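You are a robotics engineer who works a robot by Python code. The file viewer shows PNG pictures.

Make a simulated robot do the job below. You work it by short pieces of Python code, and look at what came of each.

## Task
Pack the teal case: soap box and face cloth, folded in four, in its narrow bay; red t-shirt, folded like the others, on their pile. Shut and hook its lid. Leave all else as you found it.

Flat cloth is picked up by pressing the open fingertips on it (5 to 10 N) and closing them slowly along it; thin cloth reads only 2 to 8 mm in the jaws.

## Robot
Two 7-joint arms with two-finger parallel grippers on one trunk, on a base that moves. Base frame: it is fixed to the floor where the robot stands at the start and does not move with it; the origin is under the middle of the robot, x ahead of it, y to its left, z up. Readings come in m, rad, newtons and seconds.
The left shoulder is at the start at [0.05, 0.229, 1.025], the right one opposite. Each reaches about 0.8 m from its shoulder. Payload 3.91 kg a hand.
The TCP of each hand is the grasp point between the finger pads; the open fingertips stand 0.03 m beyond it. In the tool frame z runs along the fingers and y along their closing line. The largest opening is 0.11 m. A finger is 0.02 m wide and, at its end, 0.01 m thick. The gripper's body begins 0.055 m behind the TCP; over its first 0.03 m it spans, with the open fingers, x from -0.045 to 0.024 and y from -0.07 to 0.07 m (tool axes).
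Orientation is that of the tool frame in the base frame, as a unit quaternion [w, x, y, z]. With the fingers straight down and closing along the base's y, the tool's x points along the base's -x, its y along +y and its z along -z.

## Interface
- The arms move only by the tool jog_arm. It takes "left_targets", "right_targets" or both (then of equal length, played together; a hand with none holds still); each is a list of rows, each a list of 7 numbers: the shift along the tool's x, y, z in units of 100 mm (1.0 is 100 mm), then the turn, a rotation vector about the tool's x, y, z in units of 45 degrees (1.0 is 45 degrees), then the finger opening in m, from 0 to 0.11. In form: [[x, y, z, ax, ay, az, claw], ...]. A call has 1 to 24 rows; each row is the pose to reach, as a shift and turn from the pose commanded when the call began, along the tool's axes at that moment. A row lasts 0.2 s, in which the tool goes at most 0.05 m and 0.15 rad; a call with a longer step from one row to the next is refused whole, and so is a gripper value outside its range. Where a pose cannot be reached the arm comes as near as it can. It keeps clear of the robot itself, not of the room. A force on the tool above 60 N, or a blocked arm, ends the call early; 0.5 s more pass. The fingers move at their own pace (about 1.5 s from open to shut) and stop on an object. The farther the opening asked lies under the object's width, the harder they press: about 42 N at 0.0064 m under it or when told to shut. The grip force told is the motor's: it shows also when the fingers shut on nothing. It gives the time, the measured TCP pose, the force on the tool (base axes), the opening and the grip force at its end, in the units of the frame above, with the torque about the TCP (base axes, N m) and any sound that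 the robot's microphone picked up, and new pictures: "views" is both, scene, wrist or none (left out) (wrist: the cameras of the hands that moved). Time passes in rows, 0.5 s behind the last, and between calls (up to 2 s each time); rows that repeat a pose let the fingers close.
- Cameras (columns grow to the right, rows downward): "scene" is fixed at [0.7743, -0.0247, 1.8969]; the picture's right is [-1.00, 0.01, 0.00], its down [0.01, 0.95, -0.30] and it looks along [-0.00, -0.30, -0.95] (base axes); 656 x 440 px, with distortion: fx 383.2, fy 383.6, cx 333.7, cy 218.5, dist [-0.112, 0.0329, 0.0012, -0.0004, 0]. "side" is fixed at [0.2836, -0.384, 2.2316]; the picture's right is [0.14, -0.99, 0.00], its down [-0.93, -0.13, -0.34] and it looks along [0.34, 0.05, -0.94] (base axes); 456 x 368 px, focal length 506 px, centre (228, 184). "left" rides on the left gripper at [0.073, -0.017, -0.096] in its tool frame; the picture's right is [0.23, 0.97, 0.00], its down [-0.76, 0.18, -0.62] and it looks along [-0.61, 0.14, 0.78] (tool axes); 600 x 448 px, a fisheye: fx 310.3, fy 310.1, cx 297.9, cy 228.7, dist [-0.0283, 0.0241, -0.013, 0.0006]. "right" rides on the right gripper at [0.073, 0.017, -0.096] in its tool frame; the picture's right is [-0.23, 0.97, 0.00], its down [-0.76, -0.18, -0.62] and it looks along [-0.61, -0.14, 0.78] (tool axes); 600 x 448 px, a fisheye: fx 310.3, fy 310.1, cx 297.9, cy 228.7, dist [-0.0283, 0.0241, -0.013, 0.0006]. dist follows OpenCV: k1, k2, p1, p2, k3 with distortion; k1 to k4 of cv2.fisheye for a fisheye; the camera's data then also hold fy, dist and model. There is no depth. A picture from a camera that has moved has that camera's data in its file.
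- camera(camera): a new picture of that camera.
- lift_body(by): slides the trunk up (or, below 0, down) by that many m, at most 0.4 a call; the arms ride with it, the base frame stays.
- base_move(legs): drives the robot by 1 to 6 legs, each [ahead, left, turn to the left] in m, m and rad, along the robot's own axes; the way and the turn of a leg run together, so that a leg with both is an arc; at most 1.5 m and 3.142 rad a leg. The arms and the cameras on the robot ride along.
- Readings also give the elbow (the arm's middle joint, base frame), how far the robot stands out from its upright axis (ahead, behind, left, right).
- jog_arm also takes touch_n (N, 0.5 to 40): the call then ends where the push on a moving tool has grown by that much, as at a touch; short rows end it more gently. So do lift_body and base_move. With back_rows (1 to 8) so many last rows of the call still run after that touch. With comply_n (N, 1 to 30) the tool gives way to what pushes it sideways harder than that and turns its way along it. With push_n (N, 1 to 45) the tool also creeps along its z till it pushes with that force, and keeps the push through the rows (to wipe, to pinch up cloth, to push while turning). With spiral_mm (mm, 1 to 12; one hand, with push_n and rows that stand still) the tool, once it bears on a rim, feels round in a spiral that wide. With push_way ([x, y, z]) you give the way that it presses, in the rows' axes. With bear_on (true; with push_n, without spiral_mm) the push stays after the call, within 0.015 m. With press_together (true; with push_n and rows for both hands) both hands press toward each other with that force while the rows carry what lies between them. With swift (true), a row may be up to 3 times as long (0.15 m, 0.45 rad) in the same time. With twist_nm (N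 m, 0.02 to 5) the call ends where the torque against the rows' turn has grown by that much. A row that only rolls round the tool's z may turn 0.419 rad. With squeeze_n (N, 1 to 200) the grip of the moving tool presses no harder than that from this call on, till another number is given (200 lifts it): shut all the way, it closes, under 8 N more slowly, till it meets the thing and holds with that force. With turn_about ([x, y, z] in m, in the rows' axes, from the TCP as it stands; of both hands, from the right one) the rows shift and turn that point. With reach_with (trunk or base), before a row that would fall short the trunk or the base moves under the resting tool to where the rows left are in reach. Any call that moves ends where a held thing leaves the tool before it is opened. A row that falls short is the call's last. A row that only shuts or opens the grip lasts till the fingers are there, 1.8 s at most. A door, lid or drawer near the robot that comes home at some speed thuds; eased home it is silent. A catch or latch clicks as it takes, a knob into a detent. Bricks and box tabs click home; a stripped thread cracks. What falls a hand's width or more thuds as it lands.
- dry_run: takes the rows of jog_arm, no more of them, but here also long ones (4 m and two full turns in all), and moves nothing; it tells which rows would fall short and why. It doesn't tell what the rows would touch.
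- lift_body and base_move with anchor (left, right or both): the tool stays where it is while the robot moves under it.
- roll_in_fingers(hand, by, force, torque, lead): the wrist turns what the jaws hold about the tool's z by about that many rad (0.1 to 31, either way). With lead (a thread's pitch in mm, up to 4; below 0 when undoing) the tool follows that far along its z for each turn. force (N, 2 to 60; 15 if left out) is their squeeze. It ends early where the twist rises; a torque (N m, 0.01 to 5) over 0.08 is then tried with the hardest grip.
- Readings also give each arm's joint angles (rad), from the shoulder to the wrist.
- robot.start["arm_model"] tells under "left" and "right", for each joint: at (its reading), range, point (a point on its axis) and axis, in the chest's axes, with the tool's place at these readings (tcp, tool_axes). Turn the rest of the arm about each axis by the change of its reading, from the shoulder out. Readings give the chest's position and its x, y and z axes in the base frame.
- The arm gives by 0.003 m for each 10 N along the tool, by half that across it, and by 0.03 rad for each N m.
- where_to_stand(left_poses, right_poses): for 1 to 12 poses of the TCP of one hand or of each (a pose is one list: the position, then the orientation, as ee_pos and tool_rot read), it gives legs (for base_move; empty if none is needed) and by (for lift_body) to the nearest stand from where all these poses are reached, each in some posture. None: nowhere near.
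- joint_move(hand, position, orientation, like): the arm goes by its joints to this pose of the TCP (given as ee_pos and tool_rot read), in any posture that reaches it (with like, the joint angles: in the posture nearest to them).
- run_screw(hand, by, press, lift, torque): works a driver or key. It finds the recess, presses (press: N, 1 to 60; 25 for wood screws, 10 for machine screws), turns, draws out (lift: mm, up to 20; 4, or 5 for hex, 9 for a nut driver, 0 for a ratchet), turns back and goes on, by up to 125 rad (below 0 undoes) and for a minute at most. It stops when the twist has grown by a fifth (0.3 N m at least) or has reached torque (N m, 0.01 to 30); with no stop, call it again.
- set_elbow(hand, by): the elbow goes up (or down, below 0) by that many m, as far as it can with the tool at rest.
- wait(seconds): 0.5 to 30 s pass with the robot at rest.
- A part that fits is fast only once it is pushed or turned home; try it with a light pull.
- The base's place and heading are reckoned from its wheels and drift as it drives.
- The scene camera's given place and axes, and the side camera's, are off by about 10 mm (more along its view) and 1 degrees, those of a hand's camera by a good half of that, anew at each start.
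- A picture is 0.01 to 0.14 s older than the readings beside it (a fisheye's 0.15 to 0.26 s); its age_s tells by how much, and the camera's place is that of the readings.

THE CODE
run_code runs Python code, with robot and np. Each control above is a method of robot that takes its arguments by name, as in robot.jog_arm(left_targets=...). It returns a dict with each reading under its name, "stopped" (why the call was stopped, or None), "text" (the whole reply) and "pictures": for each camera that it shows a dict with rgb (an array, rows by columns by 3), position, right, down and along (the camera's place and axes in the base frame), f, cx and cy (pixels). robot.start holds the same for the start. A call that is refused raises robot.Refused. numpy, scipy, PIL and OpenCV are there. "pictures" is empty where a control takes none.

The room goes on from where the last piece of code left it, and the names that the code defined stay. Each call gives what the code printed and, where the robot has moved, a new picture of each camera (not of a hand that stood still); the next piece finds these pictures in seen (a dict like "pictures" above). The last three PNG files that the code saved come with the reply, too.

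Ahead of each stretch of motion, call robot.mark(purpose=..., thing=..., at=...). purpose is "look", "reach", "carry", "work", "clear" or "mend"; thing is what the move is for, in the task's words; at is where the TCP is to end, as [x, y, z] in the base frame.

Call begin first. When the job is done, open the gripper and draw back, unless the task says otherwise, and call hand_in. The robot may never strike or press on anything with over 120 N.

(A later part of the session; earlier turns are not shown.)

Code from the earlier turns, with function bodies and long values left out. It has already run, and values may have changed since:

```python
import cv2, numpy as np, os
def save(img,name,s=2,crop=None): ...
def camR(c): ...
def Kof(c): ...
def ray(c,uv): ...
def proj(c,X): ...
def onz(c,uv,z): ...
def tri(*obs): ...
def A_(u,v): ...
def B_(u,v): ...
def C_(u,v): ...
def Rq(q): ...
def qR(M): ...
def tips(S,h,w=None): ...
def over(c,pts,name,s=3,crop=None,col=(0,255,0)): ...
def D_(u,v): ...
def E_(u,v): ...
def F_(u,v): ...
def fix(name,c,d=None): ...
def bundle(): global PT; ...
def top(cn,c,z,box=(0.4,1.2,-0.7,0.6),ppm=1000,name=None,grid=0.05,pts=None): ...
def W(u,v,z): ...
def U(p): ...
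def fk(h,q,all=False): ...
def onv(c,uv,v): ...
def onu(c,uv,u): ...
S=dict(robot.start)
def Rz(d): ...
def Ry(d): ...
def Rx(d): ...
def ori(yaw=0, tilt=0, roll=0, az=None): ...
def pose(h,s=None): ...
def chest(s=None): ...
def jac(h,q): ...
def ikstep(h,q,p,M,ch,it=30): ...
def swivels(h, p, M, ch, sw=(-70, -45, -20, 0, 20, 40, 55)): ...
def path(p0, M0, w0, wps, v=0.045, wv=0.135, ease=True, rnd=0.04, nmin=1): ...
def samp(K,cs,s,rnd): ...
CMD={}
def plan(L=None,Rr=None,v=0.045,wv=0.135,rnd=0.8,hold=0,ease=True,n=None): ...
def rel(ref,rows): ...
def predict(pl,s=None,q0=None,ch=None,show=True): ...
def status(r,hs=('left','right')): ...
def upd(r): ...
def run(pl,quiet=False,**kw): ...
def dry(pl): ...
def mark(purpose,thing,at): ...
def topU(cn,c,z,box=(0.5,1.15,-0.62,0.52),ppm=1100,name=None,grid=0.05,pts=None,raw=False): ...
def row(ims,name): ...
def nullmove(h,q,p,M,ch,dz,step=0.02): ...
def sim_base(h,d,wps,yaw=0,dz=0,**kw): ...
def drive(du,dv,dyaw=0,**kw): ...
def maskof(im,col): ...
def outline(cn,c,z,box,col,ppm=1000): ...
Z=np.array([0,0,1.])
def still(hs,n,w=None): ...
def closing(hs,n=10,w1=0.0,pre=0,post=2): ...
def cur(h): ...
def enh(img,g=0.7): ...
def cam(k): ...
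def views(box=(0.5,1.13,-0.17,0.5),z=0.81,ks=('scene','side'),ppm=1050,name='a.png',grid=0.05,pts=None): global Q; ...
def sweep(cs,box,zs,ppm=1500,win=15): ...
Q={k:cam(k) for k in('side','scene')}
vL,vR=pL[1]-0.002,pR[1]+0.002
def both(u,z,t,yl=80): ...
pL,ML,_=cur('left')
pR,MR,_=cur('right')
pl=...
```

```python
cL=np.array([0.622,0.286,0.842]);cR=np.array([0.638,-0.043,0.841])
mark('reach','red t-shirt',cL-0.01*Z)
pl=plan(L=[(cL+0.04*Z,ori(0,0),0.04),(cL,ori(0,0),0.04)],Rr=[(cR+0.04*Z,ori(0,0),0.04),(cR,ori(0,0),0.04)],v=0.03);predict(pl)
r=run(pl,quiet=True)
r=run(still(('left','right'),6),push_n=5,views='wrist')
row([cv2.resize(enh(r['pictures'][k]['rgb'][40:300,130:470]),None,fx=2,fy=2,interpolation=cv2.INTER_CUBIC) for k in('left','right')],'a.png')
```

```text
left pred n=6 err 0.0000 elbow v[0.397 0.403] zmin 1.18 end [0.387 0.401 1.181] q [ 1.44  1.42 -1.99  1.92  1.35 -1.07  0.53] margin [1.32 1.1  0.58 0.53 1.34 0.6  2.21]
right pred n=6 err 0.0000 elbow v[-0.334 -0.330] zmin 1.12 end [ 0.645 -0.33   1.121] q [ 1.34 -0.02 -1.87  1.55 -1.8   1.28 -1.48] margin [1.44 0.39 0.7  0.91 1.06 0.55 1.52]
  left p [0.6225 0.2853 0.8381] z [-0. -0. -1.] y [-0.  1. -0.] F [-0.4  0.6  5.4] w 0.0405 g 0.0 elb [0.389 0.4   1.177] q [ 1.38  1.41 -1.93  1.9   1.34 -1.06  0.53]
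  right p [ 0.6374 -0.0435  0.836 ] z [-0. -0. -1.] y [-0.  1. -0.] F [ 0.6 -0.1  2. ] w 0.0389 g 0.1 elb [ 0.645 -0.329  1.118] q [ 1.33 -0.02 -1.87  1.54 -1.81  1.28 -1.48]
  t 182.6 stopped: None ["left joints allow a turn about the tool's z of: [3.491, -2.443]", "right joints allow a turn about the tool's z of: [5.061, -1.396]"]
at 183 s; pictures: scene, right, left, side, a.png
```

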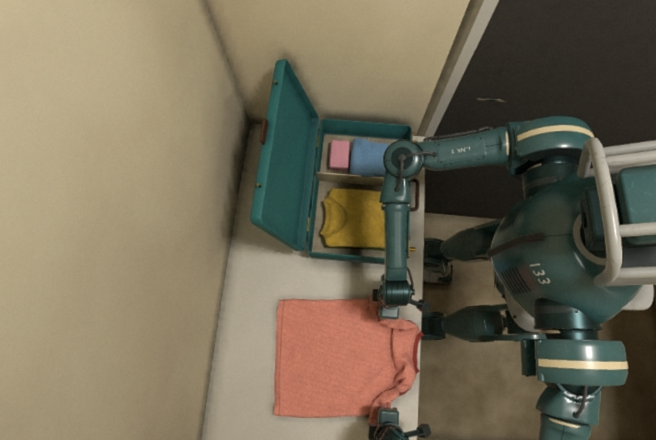

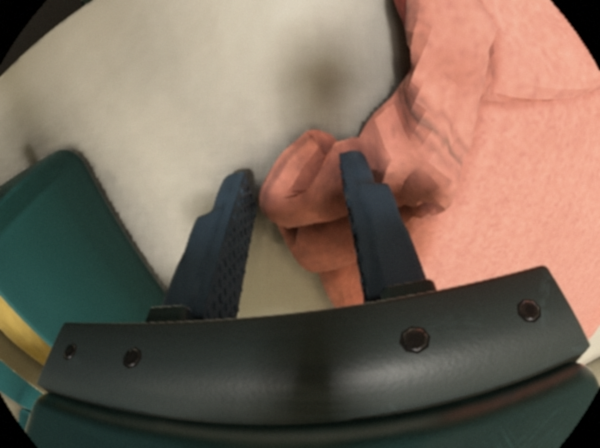

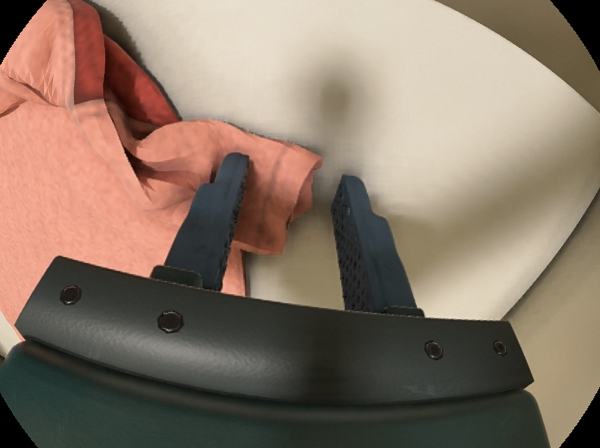

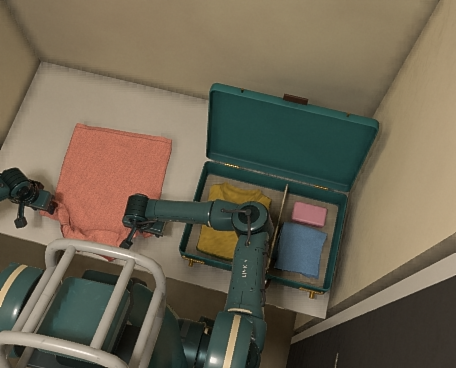

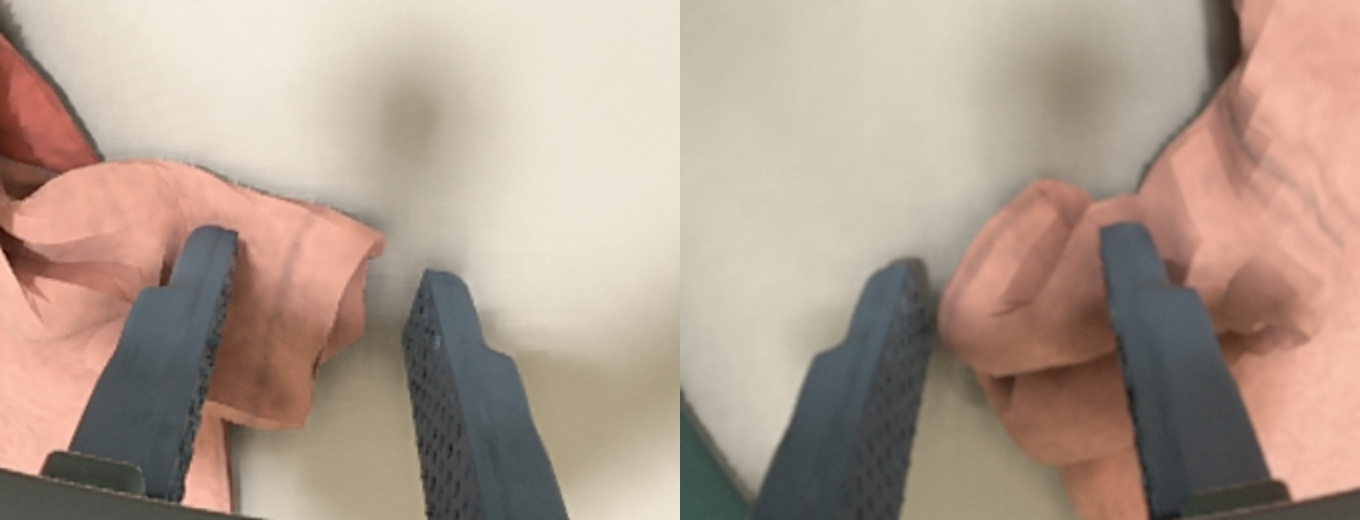

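```python
r=run(closing(('left','right'),n=2,post=0),push_n=4)
pL,ML,_=cur('left');pR,MR,_=cur('right')
mark('work','red t-shirt',[0.675,0.335,0.85])
pl=plan(L=[([0.64,0.305,0.855],ori(10,0),0),([0.675,0.345,0.852],ori(25,0),0)],Rr=[([0.65,-0.06,0.852],ori(-10,0),0),([0.685,-0.095,0.849],ori(-25,0),0)],v=0.007,ease=False);predict(pl)
```

```text
left p [0.6221 0.2852 0.8384] z [ 0.   -0.01 -1.  ] y [-0.    1.   -0.01] F [ 0.1 -1.1  5.2] w 0.0042 g 42.1 elb [0.387 0.401 1.177] q [ 1.38  1.42 -1.93  1.91  1.34 -1.06  0.52]
  right p [ 0.6371 -0.043   0.8359] z [ 0.  0. -1.] y [-0.  1.  0.] F [0.4 0.4 5.7] w 0.0064 g 27.0 elb [ 0.644 -0.33   1.118] q [ 1.33 -0.02 -1.87  1.55 -1.81  1.27 -1.48]
  t 184.5 stopped: None ["left joints allow a turn about the tool's z of: [3.491, -2.443]", "right joints allow a turn about the tool's z of: [5.061, -1.396]"]
left pred n=13 err 0.0001 elbow v[0.395 0.400] zmin 1.18 end [0.411 0.395 1.177] q [ 1.41  1.34 -1.88  1.61  1.51 -1.11  0.7 ] margin [1.55 1.15 0.64 0.62 1.35 0.9  2.3 ]
right pred n=13 err 0.0000 elbow v[-0.380 -0.333] zmin 1.12 end [ 0.647 -0.38   1.127] q [ 1.36  0.15 -1.83  1.57 -1.79  1.29 -1.2 ] margin [1.61 0.4  0.69 0.93 1.05 0.71 1.55]
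at 184 s; pictures: scene, right, left, side
```

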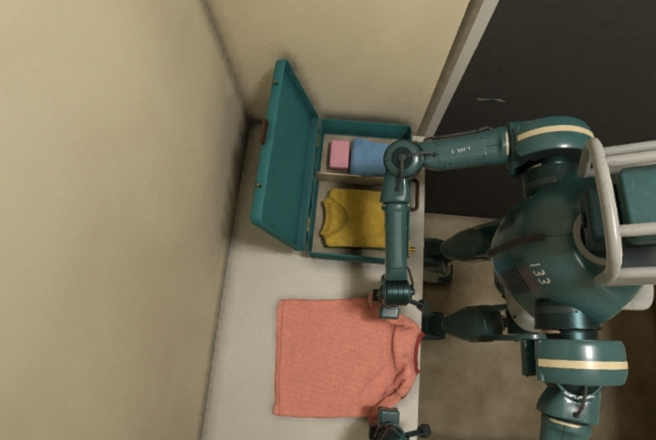

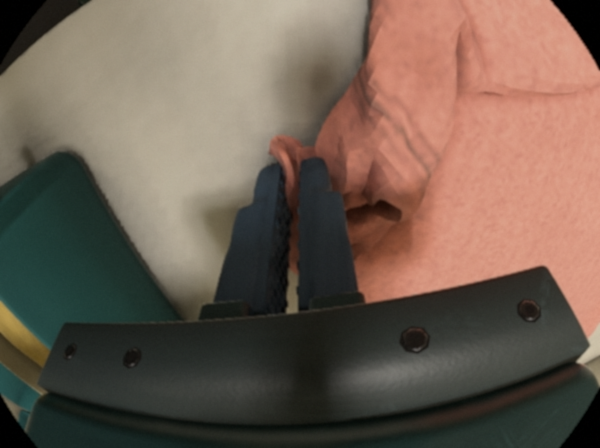

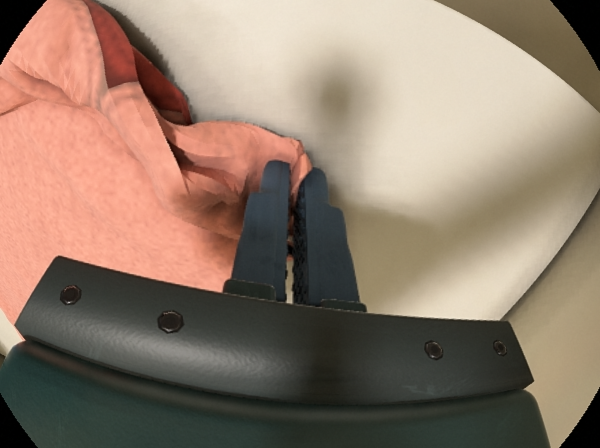

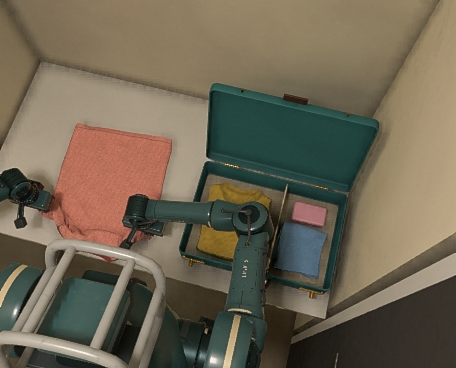

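```python
r=run(plan(L=[([0.628,0.295,0.856],ori(4,0),0)],Rr=[([0.642,-0.05,0.853],ori(-4,0),0)],v=0.015),quiet=True)
r=run(plan(L=[([0.655,0.355,0.853],ori(22,0),0)],Rr=[([0.668,-0.10,0.85],ori(-22,0),0)],v=0.006,ease=False),touch_n=1.3,views='wrist')
views()
```

```text
left p [0.6389 0.3194 0.8564] z [-0.01  0.01 -1.  ] y [-0.2   0.98  0.01] F [ 0.2 -0.4  0.3] w 0.0042 g 42.2 elb [0.384 0.402 1.18 ] q [ 1.4   1.43 -1.87  1.81  1.42 -1.13  0.6 ]
  right p [ 0.6538 -0.0709  0.8536] z [ 0.   -0.01 -1.  ] y [ 0.2   0.98 -0.01] F [0.3 0.2 0.4] w 0.0064 g 26.4 elb [ 0.649 -0.357  1.129] q [ 1.37  0.08 -1.84  1.61 -1.79  1.3  -1.31]
  t 187.6 stopped: stopped in row 6 (left hand): the force on the tool changed by as much as was asked; the commanded pose now lies on the row's line, as far along as the tool got ["left joints allow a turn about the tool's z of: [3.491, -2.269]", "right joints allow a turn about the tool's z of: [4.887, -1.571]", "stopped in row 6 (left hand): the force on the tool changed by as much as was asked; the commanded pose now lies on the row's line, as far along as the tool got"]
at 188 s; pictures: scene, right, left, side, a.png
```

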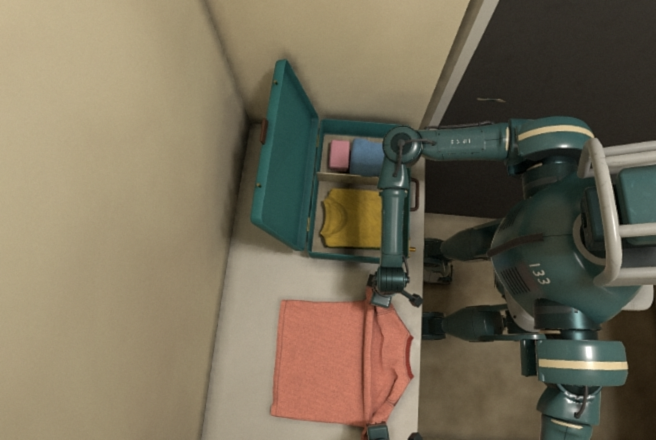

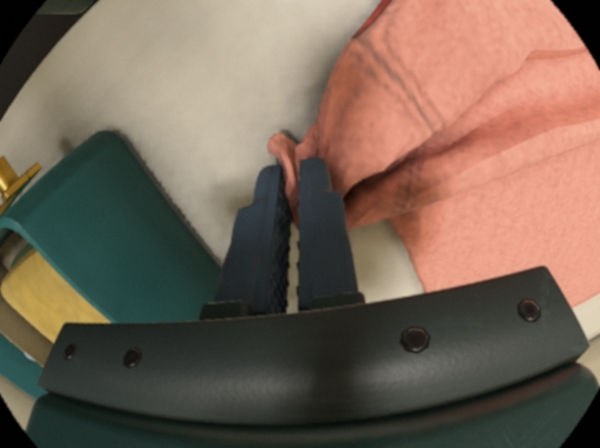

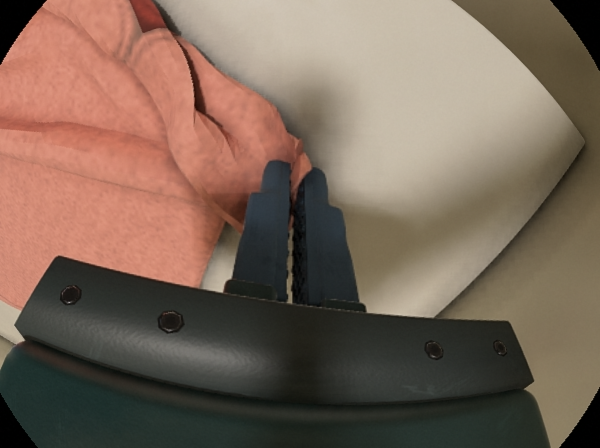

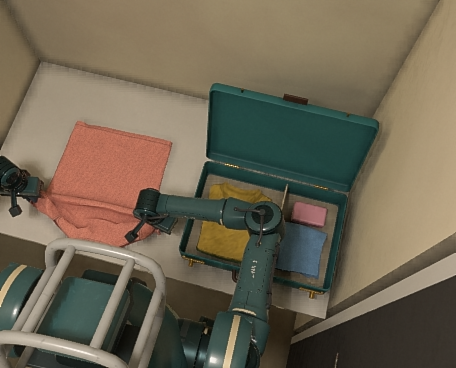

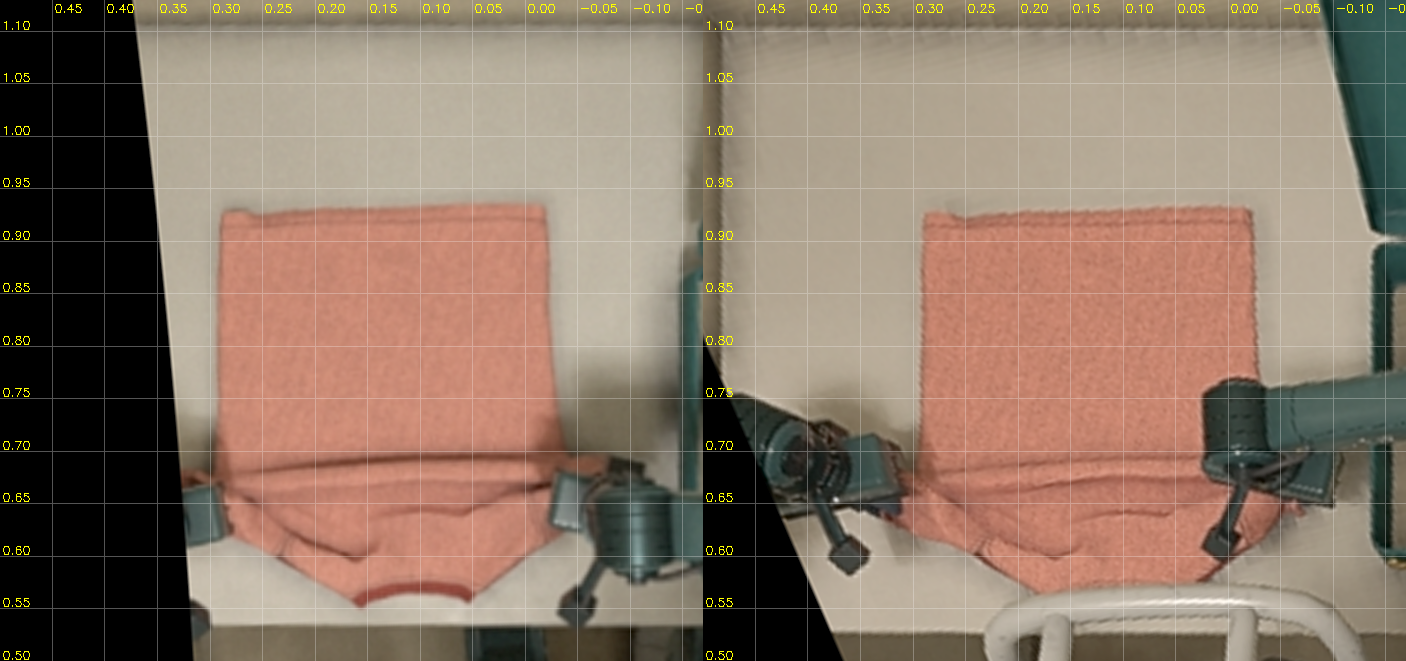

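```python
pR,MR,_=cur('right')
mark('clear','red t-shirt',[0.70,-0.04,0.97])
r=run(plan(Rr=[(pR+[0,-0.008,0],MR,0.04)],n=3,ease=False),quiet=True)
r=run(plan(Rr=[(pR+[0,-0.008,0.06],MR,0.04),([0.68,-0.04,0.99],ori(0,0),0.04)],v=0.035),views='wrist')
views()
save(enh(r['pictures']['right']['rgb']),'b.png',3,(150,0,600,260))
```

```text
right p [ 0.6801 -0.0397  0.9898] z [-0.01 -0.   -1.  ] y [ 0.01  1.   -0.  ] F [-0.1 -0.   0.3] w 0.0405 g 0.0 elb [ 0.656 -0.338  1.199] q [ 1.58  0.02 -1.64  1.54 -1.55  1.51 -1.58]
  t 190.2 stopped: None ["right joints allow a turn about the tool's z of: [4.538, -1.396]"]
at 190 s; pictures: scene, right, side, a.png, b.png
```

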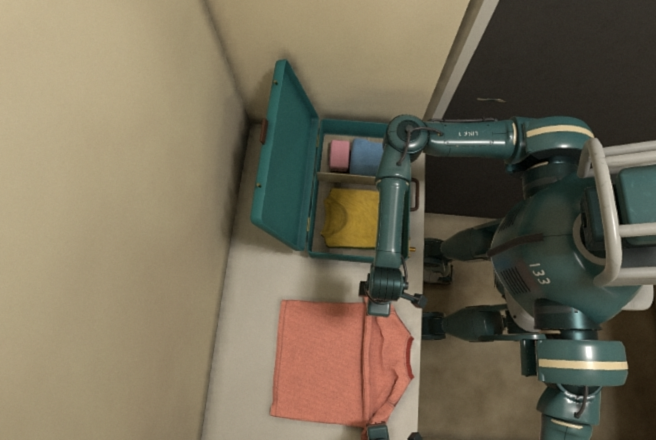

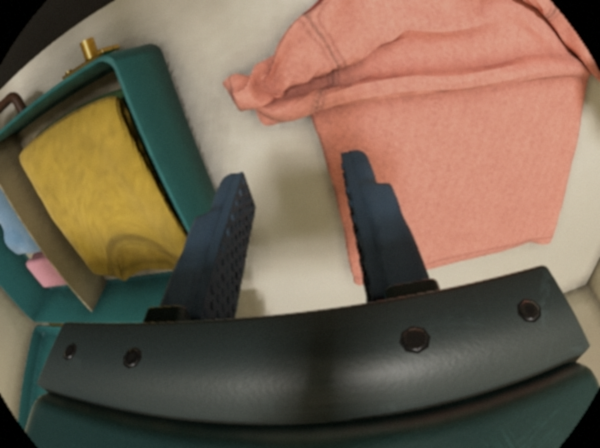

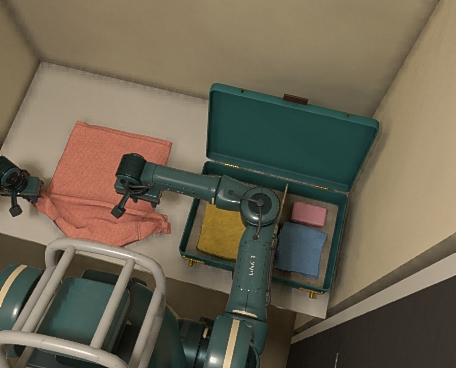

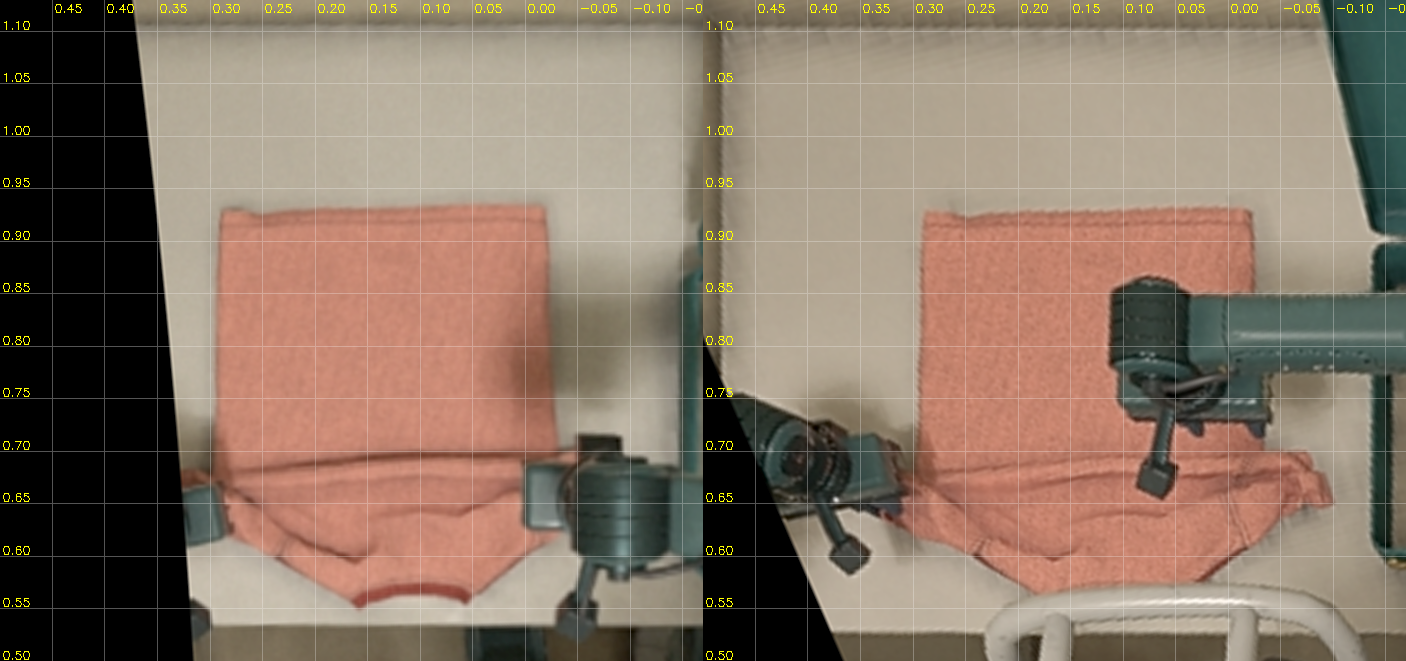

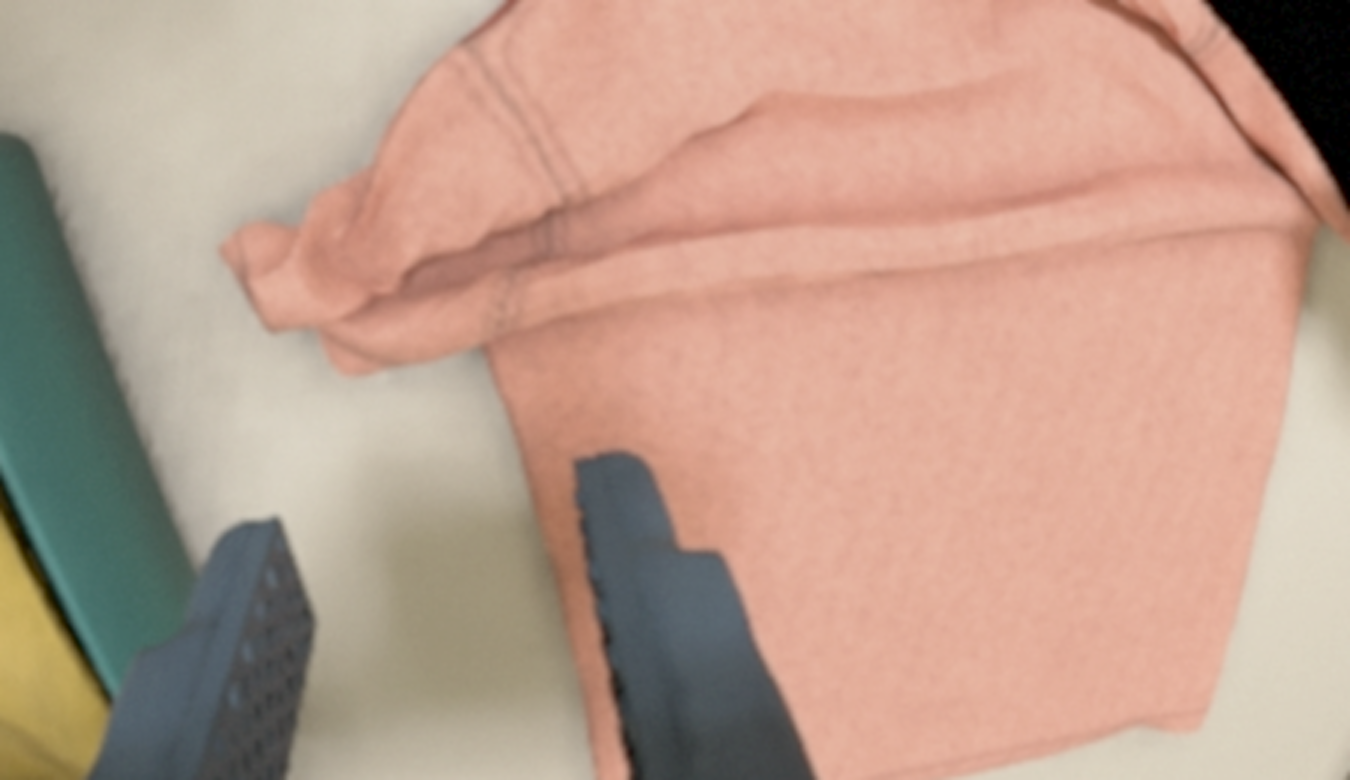

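```python
def sim_anchor(h,d,yaw,q=None,pm=None,N=12):
    ch=chest();p,M=pm or cur(h)[:2];q=np.array(S[h+'_joint angles']) if q is None else q;E=[];er=0
    for f in np.arange(1,N+1)/N:
        c=(ch[0]+f*np.array([d[0],d[1],0]),Rz(yaw*f)@ch[1]);q,e,pts=ikstep(h,q,p,M,c);E.append(pts[3]);er=max(er,e)
    E=np.array(E);print(h,'anchor err %.4f elbow v[%.3f %.3f]'%(er,E[:,1].min(),E[:,1].max()),E[-1].round(3),q.round(2));return q,c
pr=np.array([0.765,0.02,0.99])
q1=predict(plan(Rr=[(pr,ori(0,10),0.04)]))
for d,yw in(([0.025,0.085],46),([0.03,0.07],42)):
    qL,c=sim_anchor('left',d,yw);qR,c=sim_anchor('right',d,yw,q1['right'],(pr,ori(0,10)))
    def seq(h,q,start,wps,c):
        K,cs=path(*start,wps);N=int(cs[-1])+3
        return predict({h:[samp(K,cs,f*cs[-1],0.8) for f in np.arange(1,N+1)/N]},q0={h:q},ch=c)[h]
    seq('right',qR,(pr,ori(0,10),0),[([0.90,0.28,0.89],ori(0,20),0),([0.902,0.28,0.83],ori(0,20),0),([0.91,0.22,0.88],ori(0,20),0),([0.91,0.17,0.845],ori(0,20),0),([0.90,0.0,0.92],ori(0,10),0),([0.91,-0.01,0.83],ori(0,10),0)],c)
    seq('left',qL,cur('left'),[([0.64,0.22,0.93],ori(0,0),0),([0.65,0.09,0.85],ori(0,0),0),([0.65,0,0.95],ori(0,0),0),([0.66,-0.08,0.835],ori(0,0),0)],c)
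```

```text
right pred n=4 err 0.0000 elbow v[-0.328 -0.266] zmin 1.20 end [ 0.641 -0.266  1.202] q [ 1.59 -0.22 -1.68  1.08 -1.67  1.44 -1.79] margin [1.37 0.18 0.89 1.03 1.19 0.51 1.21]
left anchor err 0.0000 elbow v[0.385 0.418] [0.361 0.385 1.135] [ 1.38  0.16 -1.79  1.26  1.46 -1.29  0.52]
right anchor err 0.0000 elbow v[-0.278 -0.268] [ 0.811 -0.268  1.209] [ 1.7   1.23 -1.79  2.3  -1.77  1.53 -1.23]
right pred n=20 err 0.0001 elbow v[-0.274 0.003] zmin 1.13 end [ 0.812 -0.261  1.169] q [ 1.41  1.19 -1.96  1.7  -1.92  1.03 -1.65] margin [1.3  0.7  0.61 0.34 0.88 0.52 1.35]
left pred n=15 err 0.1040 elbow v[0.201 0.384] zmin 1.00 end [0.414 0.201 1.003] q [ 0.81 -0.38 -1.62  1.09  0.84 -1.63  0.86] margin [1.49 0.02 0.74 1.02 1.37 0.38 2.01]
left anchor err 0.0000 elbow v[0.391 0.417] [0.364 0.391 1.139] [ 1.39  0.29 -1.8   1.35  1.46 -1.27  0.54]
right anchor err 0.0000 elbow v[-0.279 -0.266] [ 0.816 -0.266  1.213] [ 1.69  1.05 -1.78  2.22 -1.75  1.51 -1.2 ]
right pred n=20 err 0.0001 elbow v[-0.276 0.010] zmin 1.12 end [ 0.814 -0.266  1.162] q [ 1.4   1.04 -1.93  1.64 -1.9   1.06 -1.64] margin [1.31 0.48 0.64 0.43 0.91 0.52 1.27]
left pred n=15 err 0.0590 elbow v[0.193 0.390] zmin 1.03 end [0.452 0.193 1.029] q [ 0.93 -0.38 -1.66  1.16  0.97 -1.56  0.94] margin [1.48 0.02 0.74 0.93 1.37 0.44 1.94]
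at 190 s; pictures: none, as the robot has not moved
```

```python
def sim_legs(h,legs,q=None,pm=None,N=8):
    c0=chest();p,M=pm or cur(h)[:2];q=np.array(S[h+'_joint angles']) if q is None else q;E=[];er=0
    for du,dv,yaw in legs:
        for f in np.arange(1,N+1)/N:
            c=(c0[0]+f*np.array([du,dv,0]),Rz(yaw*f)@c0[1]);q,e,pts=ikstep(h,q,p,M,c);E.append(pts[3]);er=max(er,e)
        c0=c
    E=np.array(E);print(h,'anchor err %.4f elbow v[%.3f %.3f]'%(er,E[:,1].min(),E[:,1].max()),E[-1].round(3),q.round(2));return q,c
for legs in([(0.03,0.06,40)],[(0,0.01,20),(0.03,0.055,21)],[(0,0.0,20),(0.035,0.06,20)]):
    print(legs)
    qL,c=sim_legs('left',legs);qR,c=sim_legs('right',legs,q1['right'],(pr,ori(0,10)))
    seq('right',qR,(pr,ori(0,10),0),[([0.90,0.28,0.89],ori(0,22),0),([0.902,0.28,0.83],ori(0,22),0),([0.91,0.22,0.88],ori(0,20),0),([0.91,0.17,0.845],ori(0,20),0)],c)
    seq('left',qL,cur('left'),[([0.64,0.22,0.93],ori(0,0),0),([0.65,0.09,0.85],ori(0,0),0)],c)
```

```text
[(0.03, 0.06, 40)]
left anchor err 0.0000 elbow v[0.390 0.414] [0.364 0.39  1.141] [ 1.4   0.35 -1.8   1.37  1.46 -1.27  0.54]
right anchor err 0.0000 elbow v[-0.279 -0.267] [ 0.814 -0.267  1.215] [ 1.68  0.96 -1.77  2.16 -1.74  1.51 -1.21]
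right pred n=14 err 0.0001 elbow v[-0.237 0.020] zmin 1.11 end [ 0.794 -0.103  1.14 ] q [ 1.39  0.41 -1.86  1.12 -1.94  1.16 -1.53] margin [1.31 0.31 0.7  0.28 0.92 0.53 1.16]
left pred n=9 err 0.0000 elbow v[0.301 0.389] zmin 1.12 end [0.453 0.301 1.124] q [ 1.35 -0.06 -1.84  1.5   1.36 -1.3   0.89] margin [1.47 0.34 0.72 0.91 1.37 0.64 2.11]
[(0, 0.01, 20), (0.03, 0.055, 21)]
left anchor err 0.0000 elbow v[0.391 0.403] [0.364 0.391 1.141] [ 1.4   0.32 -1.8   1.36  1.46 -1.27  0.54]
right anchor err 0.0000 elbow v[-0.279 -0.267] [ 0.815 -0.267  1.214] [ 1.68  1.01 -1.77  2.19 -1.75  1.51 -1.21]
right pred n=14 err 0.0001 elbow v[-0.236 0.010] zmin 1.12 end [ 0.8   -0.103  1.142] q [ 1.4   0.46 -1.87  1.17 -1.96  1.16 -1.51] margin [1.31 0.42 0.7  0.44 0.91 0.52 1.26]
left pred n=9 err 0.0000 elbow v[0.300 0.390] zmin 1.12 end [0.452 0.3   1.124] q [ 1.35 -0.09 -1.85  1.48  1.37 -1.3   0.88] margin [1.47 0.31 0.72 0.92 1.37 0.64 2.12]
[(0, 0.0, 20), (0.035, 0.06, 20)]
left anchor err 0.0000 elbow v[0.382 0.401] [0.365 0.393 1.143] [ 1.4   0.37 -1.81  1.39  1.46 -1.26  0.55]
right anchor err 0.0000 elbow v[-0.279 -0.265] [ 0.82  -0.265  1.214] [ 1.68  0.96 -1.77  2.17 -1.74  1.51 -1.19]
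right pred n=14 err 0.0002 elbow v[-0.235 0.014] zmin 1.12 end [ 0.799 -0.103  1.14 ] q [ 1.39  0.42 -1.86  1.14 -1.95  1.16 -1.51] margin [1.31 0.34 0.7  0.36 0.91 0.52 1.21]
left pred n=9 err 0.0000 elbow v[0.304 0.392] zmin 1.13 end [0.456 0.304 1.125] q [ 1.35 -0.05 -1.85  1.52  1.36 -1.3   0.9 ] margin [1.47 0.35 0.71 0.88 1.37 0.65 2.1 ]
at 190 s; pictures: none, as the robot has not moved
```

```python
def drive_legs(legs,**kw):
    M=chest()[1];out=[]
    for du,dv,dy in legs:
        d=Rz(-dy/2)@M.T@np.array([du,dv,0]);out.append([float(d[0]),float(d[1]),float(np.radians(dy))]);M=Rz(dy)@M
    r=upd(robot.base_move(legs=out,**kw))
    for h in list(CMD): CMD[h]=(None,None,CMD[h][2])
    print('base',chest()[0].round(3),'head',round(np.degrees(np.arctan2(chest()[1][1,0],chest()[1][0,0])),1),r['stopped']);return r
mark('reach','red t-shirt',[0.90,0.28,0.84])
r=run(plan(Rr=[(pr,ori(0,10),0.04)]),quiet=True)
r=drive_legs([(0,0.01,20),(0.03,0.055,21)],anchor='both');status(r)
if not r['stopped']:
    pl=plan(Rr=[([0.885,0.265,0.93],ori(0,20),0.04)]);predict(pl)
    r=run(pl,views='wrist')
    views(ks=('right','scene'),z=0.803)
```

```text
base [ 0.319 -0.071  1.191] head 42.8 None
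  left p [0.639  0.3197 0.8565] z [-0.    0.01 -1.  ] y [-0.21  0.98  0.01] F [0.  0.  0.1] w 0.0042 g 42.2 elb [0.363 0.39  1.138] q [ 1.4   0.32 -1.8   1.36  1.47 -1.27  0.54]
  right p [0.7658 0.0187 0.9897] z [ 0.17  0.   -0.99] y [0.01 1.   0.  ] F [0.2 0.2 0.3] w 0.0405 g 0.0 elb [ 0.815 -0.269  1.214] q [ 1.72  1.01 -1.79  2.19 -1.72  1.5  -1.21]
  t 198.3 stopped: None []
right pred n=8 err 0.0002 elbow v[-0.251 -0.023] zmin 1.17 end [ 0.763 -0.023  1.172] q [ 1.52  0.18 -1.81  0.89 -1.81  1.32 -1.61] margin [1.26 0.59 0.76 0.39 1.05 0.51 1.39]
  right p [0.8845 0.2648 0.9301] z [ 0.34 -0.   -0.94] y [0. 1. 0.] F [ 0.3 -0.1  0.6] w 0.0405 g 0.0 elb [ 0.763 -0.024  1.171] q [ 1.53  0.19 -1.81  0.9  -1.8   1.32 -1.61]
  t 200.4 stopped: None ["right joints allow a turn about the tool's z of: [4.712, -1.396]"]
at 200 s; pictures: scene, right, side, a.png
```

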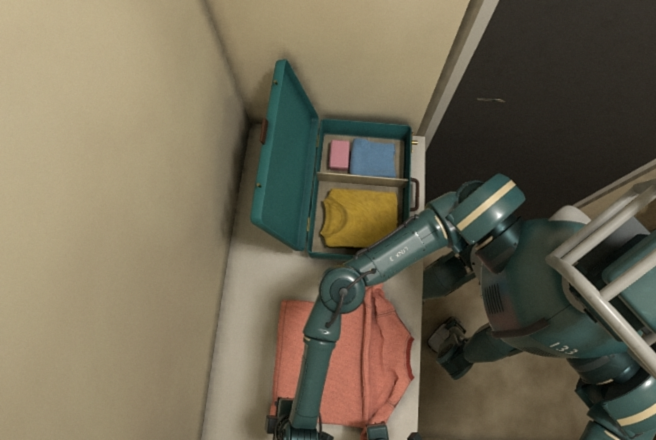

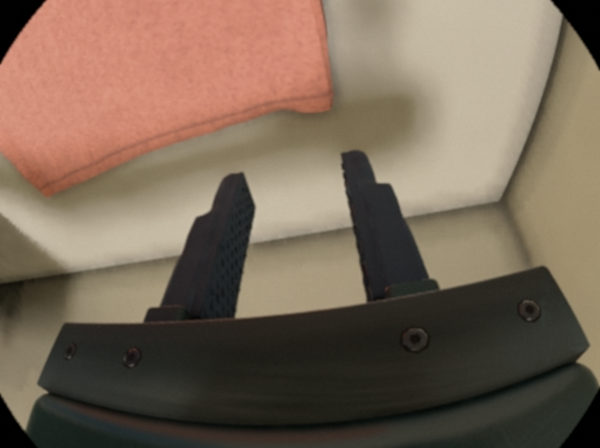

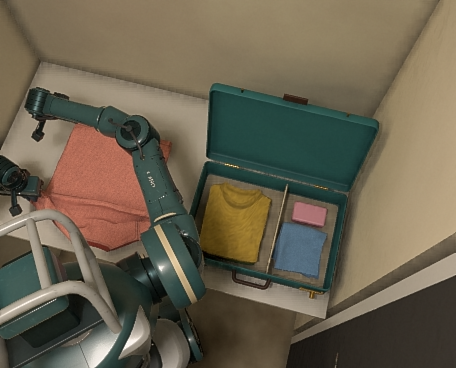

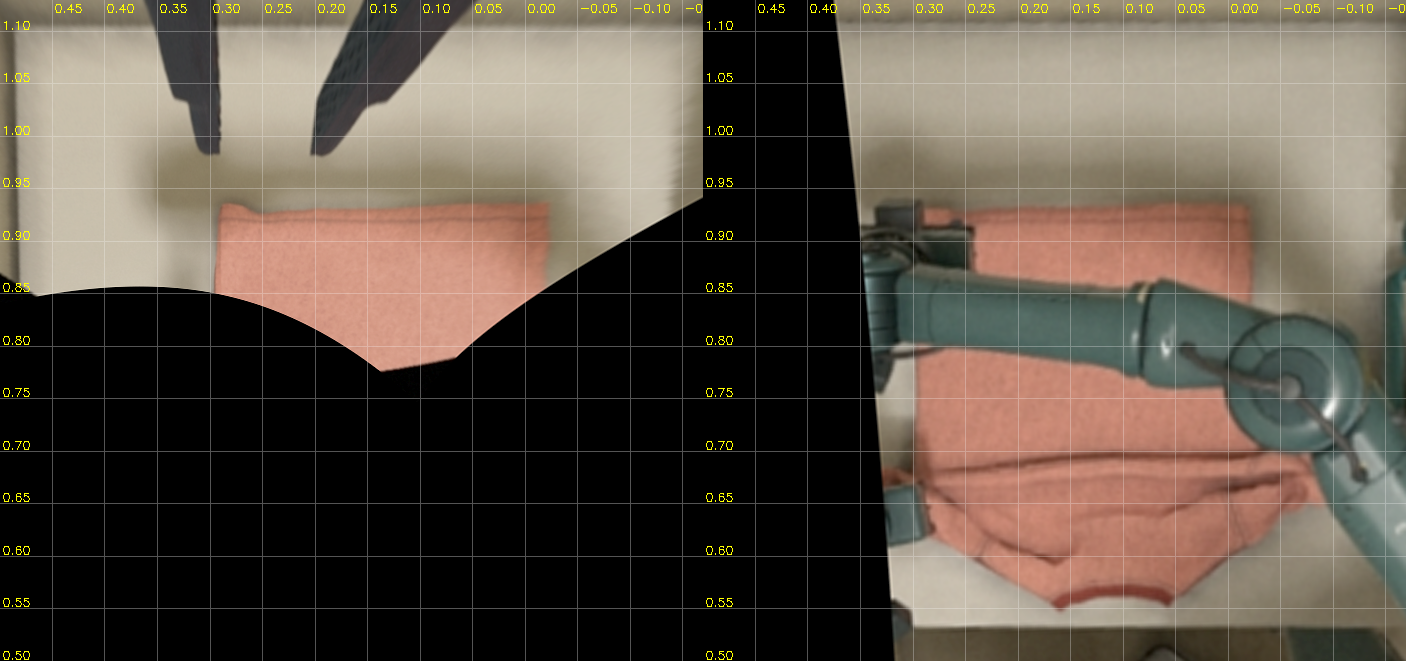

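```python
Mh=ori(0,18);h1=np.array([0.906,0.279,0.841])
pl=plan(Rr=[(h1+[-0.006,0,0.03],Mh,0.036),(h1,Mh,0.036)],v=0.03);predict(pl)
r=run(pl,quiet=True)
r=run(still(('right',),6),push_n=5,views='wrist');im1=r['pictures']['right']['rgb']
r=run(closing(('right',),n=2,post=0),push_n=5,views='wrist')
row([cv2.resize(enh(i[40:300,130:470]),None,fx=2,fy=2,interpolation=cv2.INTER_CUBIC) for i in(im1,r['pictures']['right']['rgb'])],'a.png')
```

```text
right pred n=5 err 0.0005 elbow v[-0.019 0.041] zmin 1.10 end [0.682 0.041 1.104] q [ 1.3  -0.15 -1.77  0.13 -1.75  1.14 -2.  ] margin [1.46 0.26 0.76 0.1  1.06 0.7  1.  ]
  right p [0.9056 0.2775 0.8384] z [ 0.31  0.   -0.95] y [0. 1. 0.] F [0.2 0.2 0.7] w 0.0374 g 0.1 elb [0.677 0.043 1.103] q [ 1.29 -0.16 -1.74  0.1  -1.77  1.13 -2.02]
  t 202.8 stopped: None ['right hand out of reach, approached as far as the arm can: row 2 (row 2: the arm is stretched; short by 0.0 m and 0.0 rad)', "right joints allow a turn about the tool's z of: [0.0, -1.047]"]
  right p [0.9052 0.276  0.8362] z [ 0.31  0.   -0.95] y [0. 1. 0.] F [0.2 0.2 1.1] w 0.002 g 42.0 elb [0.672 0.046 1.101] q [ 1.28 -0.18 -1.74  0.05 -1.77  1.12 -2.04]
  t 213.0 stopped: None ['right hand out of reach, approached as far as the arm can: row 2 (row 2: the arm is stretched; short by 0.0 m and 0.0 rad)', "right joints allow a turn about the tool's z of: [0.0, 0.0]"]
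at 213 s; pictures: scene, right, side, a.png
```

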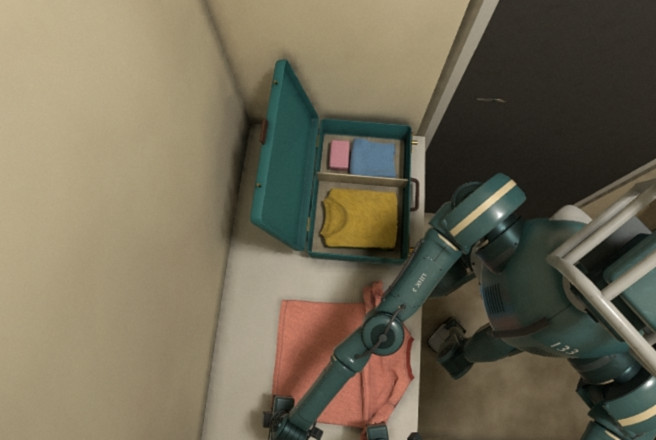

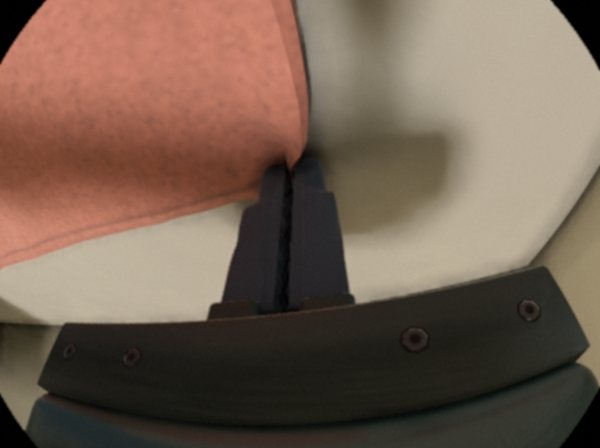

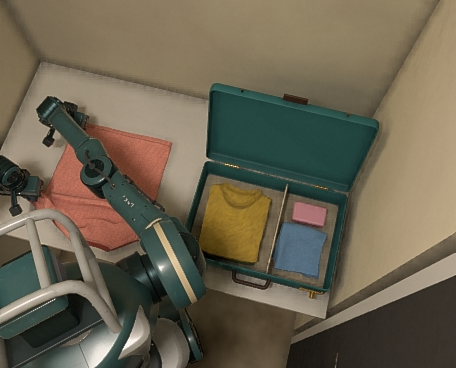

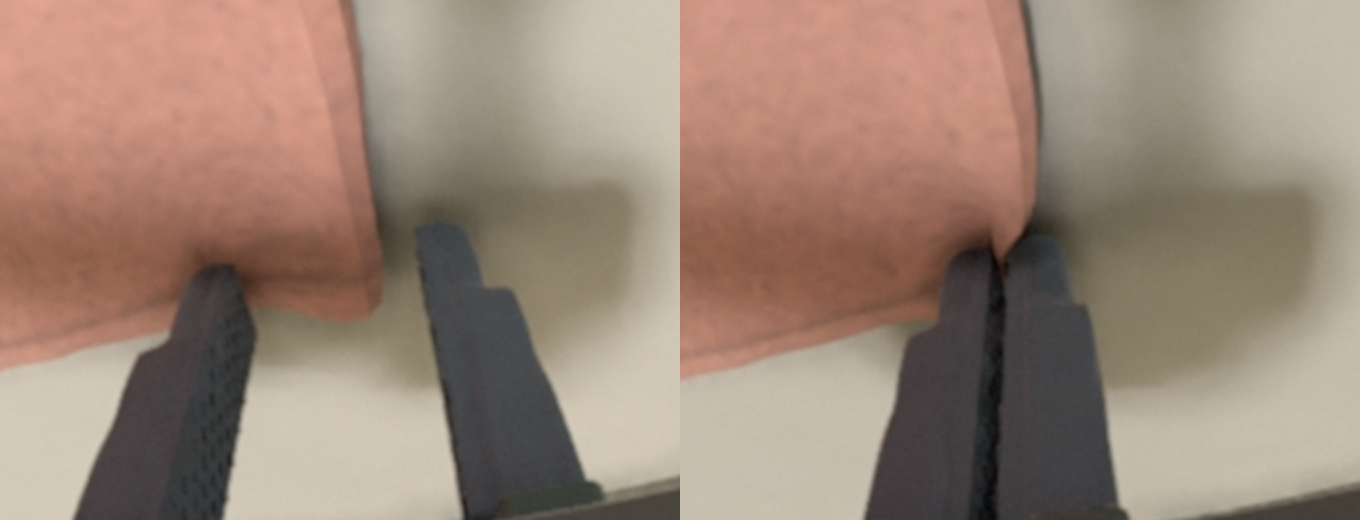

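```python
def tipw(t,M,w=0): return (np.array(t,float)-0.03*M[:,2],M,w)
mark('work','red t-shirt',[0.648,0.08,0.858])
pl=plan(L=[tipw([0.635,0.285,0.865],ori(6,0))],Rr=[tipw([0.916,0.262,0.828],ori(0,18,roll=3))],v=0.015);predict(pl)
print('want',pl['right'][-1][0])
r=run(pl,views='wrist')
```

```text
left pred n=5 err 0.0001 elbow v[0.391 0.393] zmin 1.14 end [0.364 0.393 1.157] q [ 1.47  0.33 -1.77  1.5   1.49 -1.33  0.55] margin [1.5  0.73 0.77 1.01 1.37 0.67 2.45]
right pred n=5 err 0.3370 elbow v[0.076 0.083] zmin 1.13 end [0.62  0.077 1.264] q [ 1.83 -0.38 -1.32  0.05 -1.35  1.48 -2.98] margin [1.12 0.02 1.02 0.02 1.28 0.5  0.02]
want [0.9067 0.2604 0.8565]
  left p [0.6352 0.2846 0.8951] z [ 0.  0. -1.] y [-0.11  0.99 -0.  ] F [ 0.2 -0.2  0. ] w 0.0042 g 42.1 elb [0.364 0.393 1.156] q [ 1.46  0.33 -1.76  1.51  1.48 -1.34  0.56]
  right p [0.9074 0.2615 0.8555] z [ 0.31  0.04 -0.95] y [-0.01  1.    0.04] F [0.4 0.1 0.4] w 0.002 g 41.3 elb [ 0.75  -0.017  1.126] q [ 1.37  0.14 -1.79  0.67 -1.82  1.15 -1.74]
  t 214.5 stopped: None ["left joints allow a turn about the tool's z of: [3.491, -2.443]", "right joints allow a turn about the tool's z of: [4.712, -1.222]"]
at 215 s; pictures: scene, right, left, side
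```

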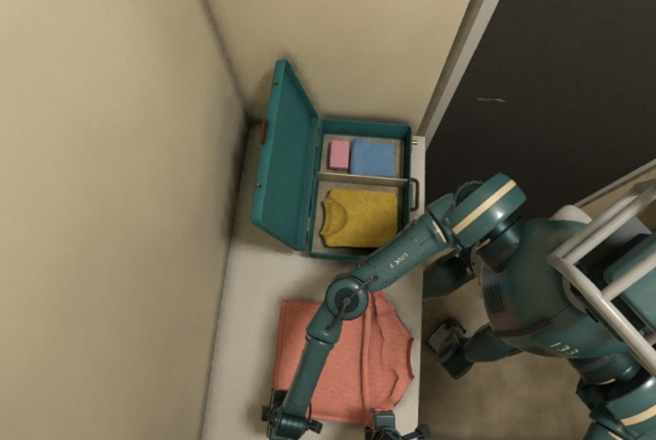

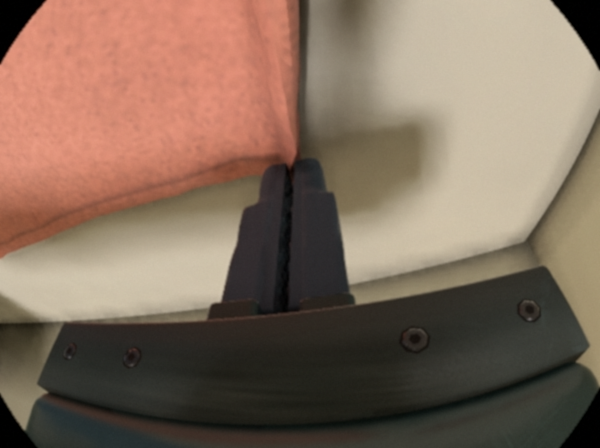

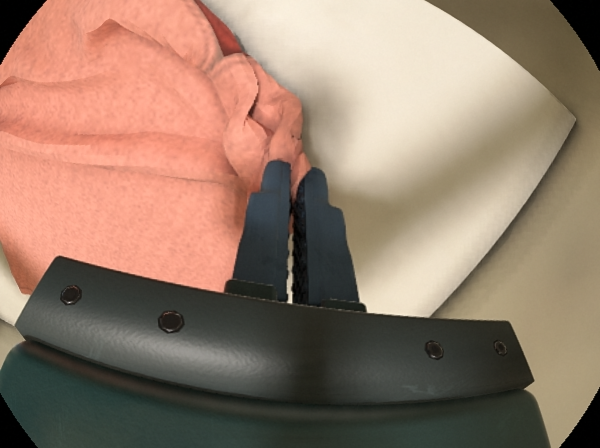

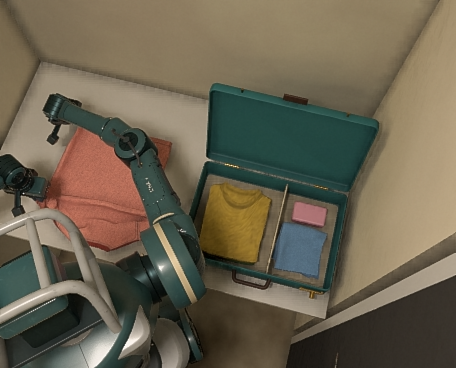

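```python
pl=plan(L=[tipw([0.632,0.245,0.897],ori(0,0,roll=5)),tipw([0.632,0.19,0.907],ori(-3,0,roll=10)),tipw([0.637,0.13,0.877],ori(-8,0,roll=15)),tipw([0.645,0.092,0.83],ori(-12,0,roll=18))],
        Rr=[tipw([0.918,0.24,0.843],ori(0,16,roll=8)),tipw([0.92,0.212,0.847],ori(0,14,roll=14)),tipw([0.921,0.185,0.837],ori(0,12,roll=20)),tipw([0.922,0.170,0.819],ori(0,10,roll=25))],v=0.018,rnd=0.5);predict(pl);dry(pl)
r=run(pl,views='wrist')
views()
row([cv2.resize(enh(r['pictures'][k]['rgb'][0:300,80:520]),None,fx=1.7,fy=1.7,interpolation=cv2.INTER_CUBIC) for k in('left','right')],'b.png')
```

```text
left pred n=15 err 0.0001 elbow v[0.262 0.392] zmin 1.14 end [0.478 0.262 1.145] q [ 1.44 -0.24 -1.95  1.53  1.24 -1.46  0.91] margin [1.4  0.16 0.62 0.83 1.39 0.51 2.1 ]
right pred n=15 err 0.0002 elbow v[-0.194 -0.029] zmin 1.12 end [ 0.815 -0.194  1.124] q [ 1.3   0.75 -1.71  1.35 -1.81  0.75 -1.74] margin [1.56 0.59 0.78 0.72 1.02 0.87 1.26]
left dry: every row is in reach
right dry: every row is in reach
  left p [0.6432 0.083  0.8586] z [ 0.07  0.3  -0.95] y [0.2  0.93 0.31] F [0.1 0.2 0.1] w 0.0042 g 42.2 elb [0.479 0.263 1.143] q [ 1.44 -0.24 -1.94  1.53  1.25 -1.47  0.9 ]
  right p [0.9188 0.1586 0.8453] z [ 0.16  0.42 -0.89] y [-0.07  0.91  0.42] F [ 0.2 -0.1  0.6] w 0.002 g 42.4 elb [ 0.815 -0.193  1.121] q [ 1.3   0.75 -1.7   1.34 -1.8   0.76 -1.75]
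  t 218.1 stopped: None ["left joints allow a turn about the tool's z of: [3.84, -2.618]", "right joints allow a turn about the tool's z of: [4.887, -1.222]"]
at 218 s; pictures: scene, right, left, side, a.png, b.png
```

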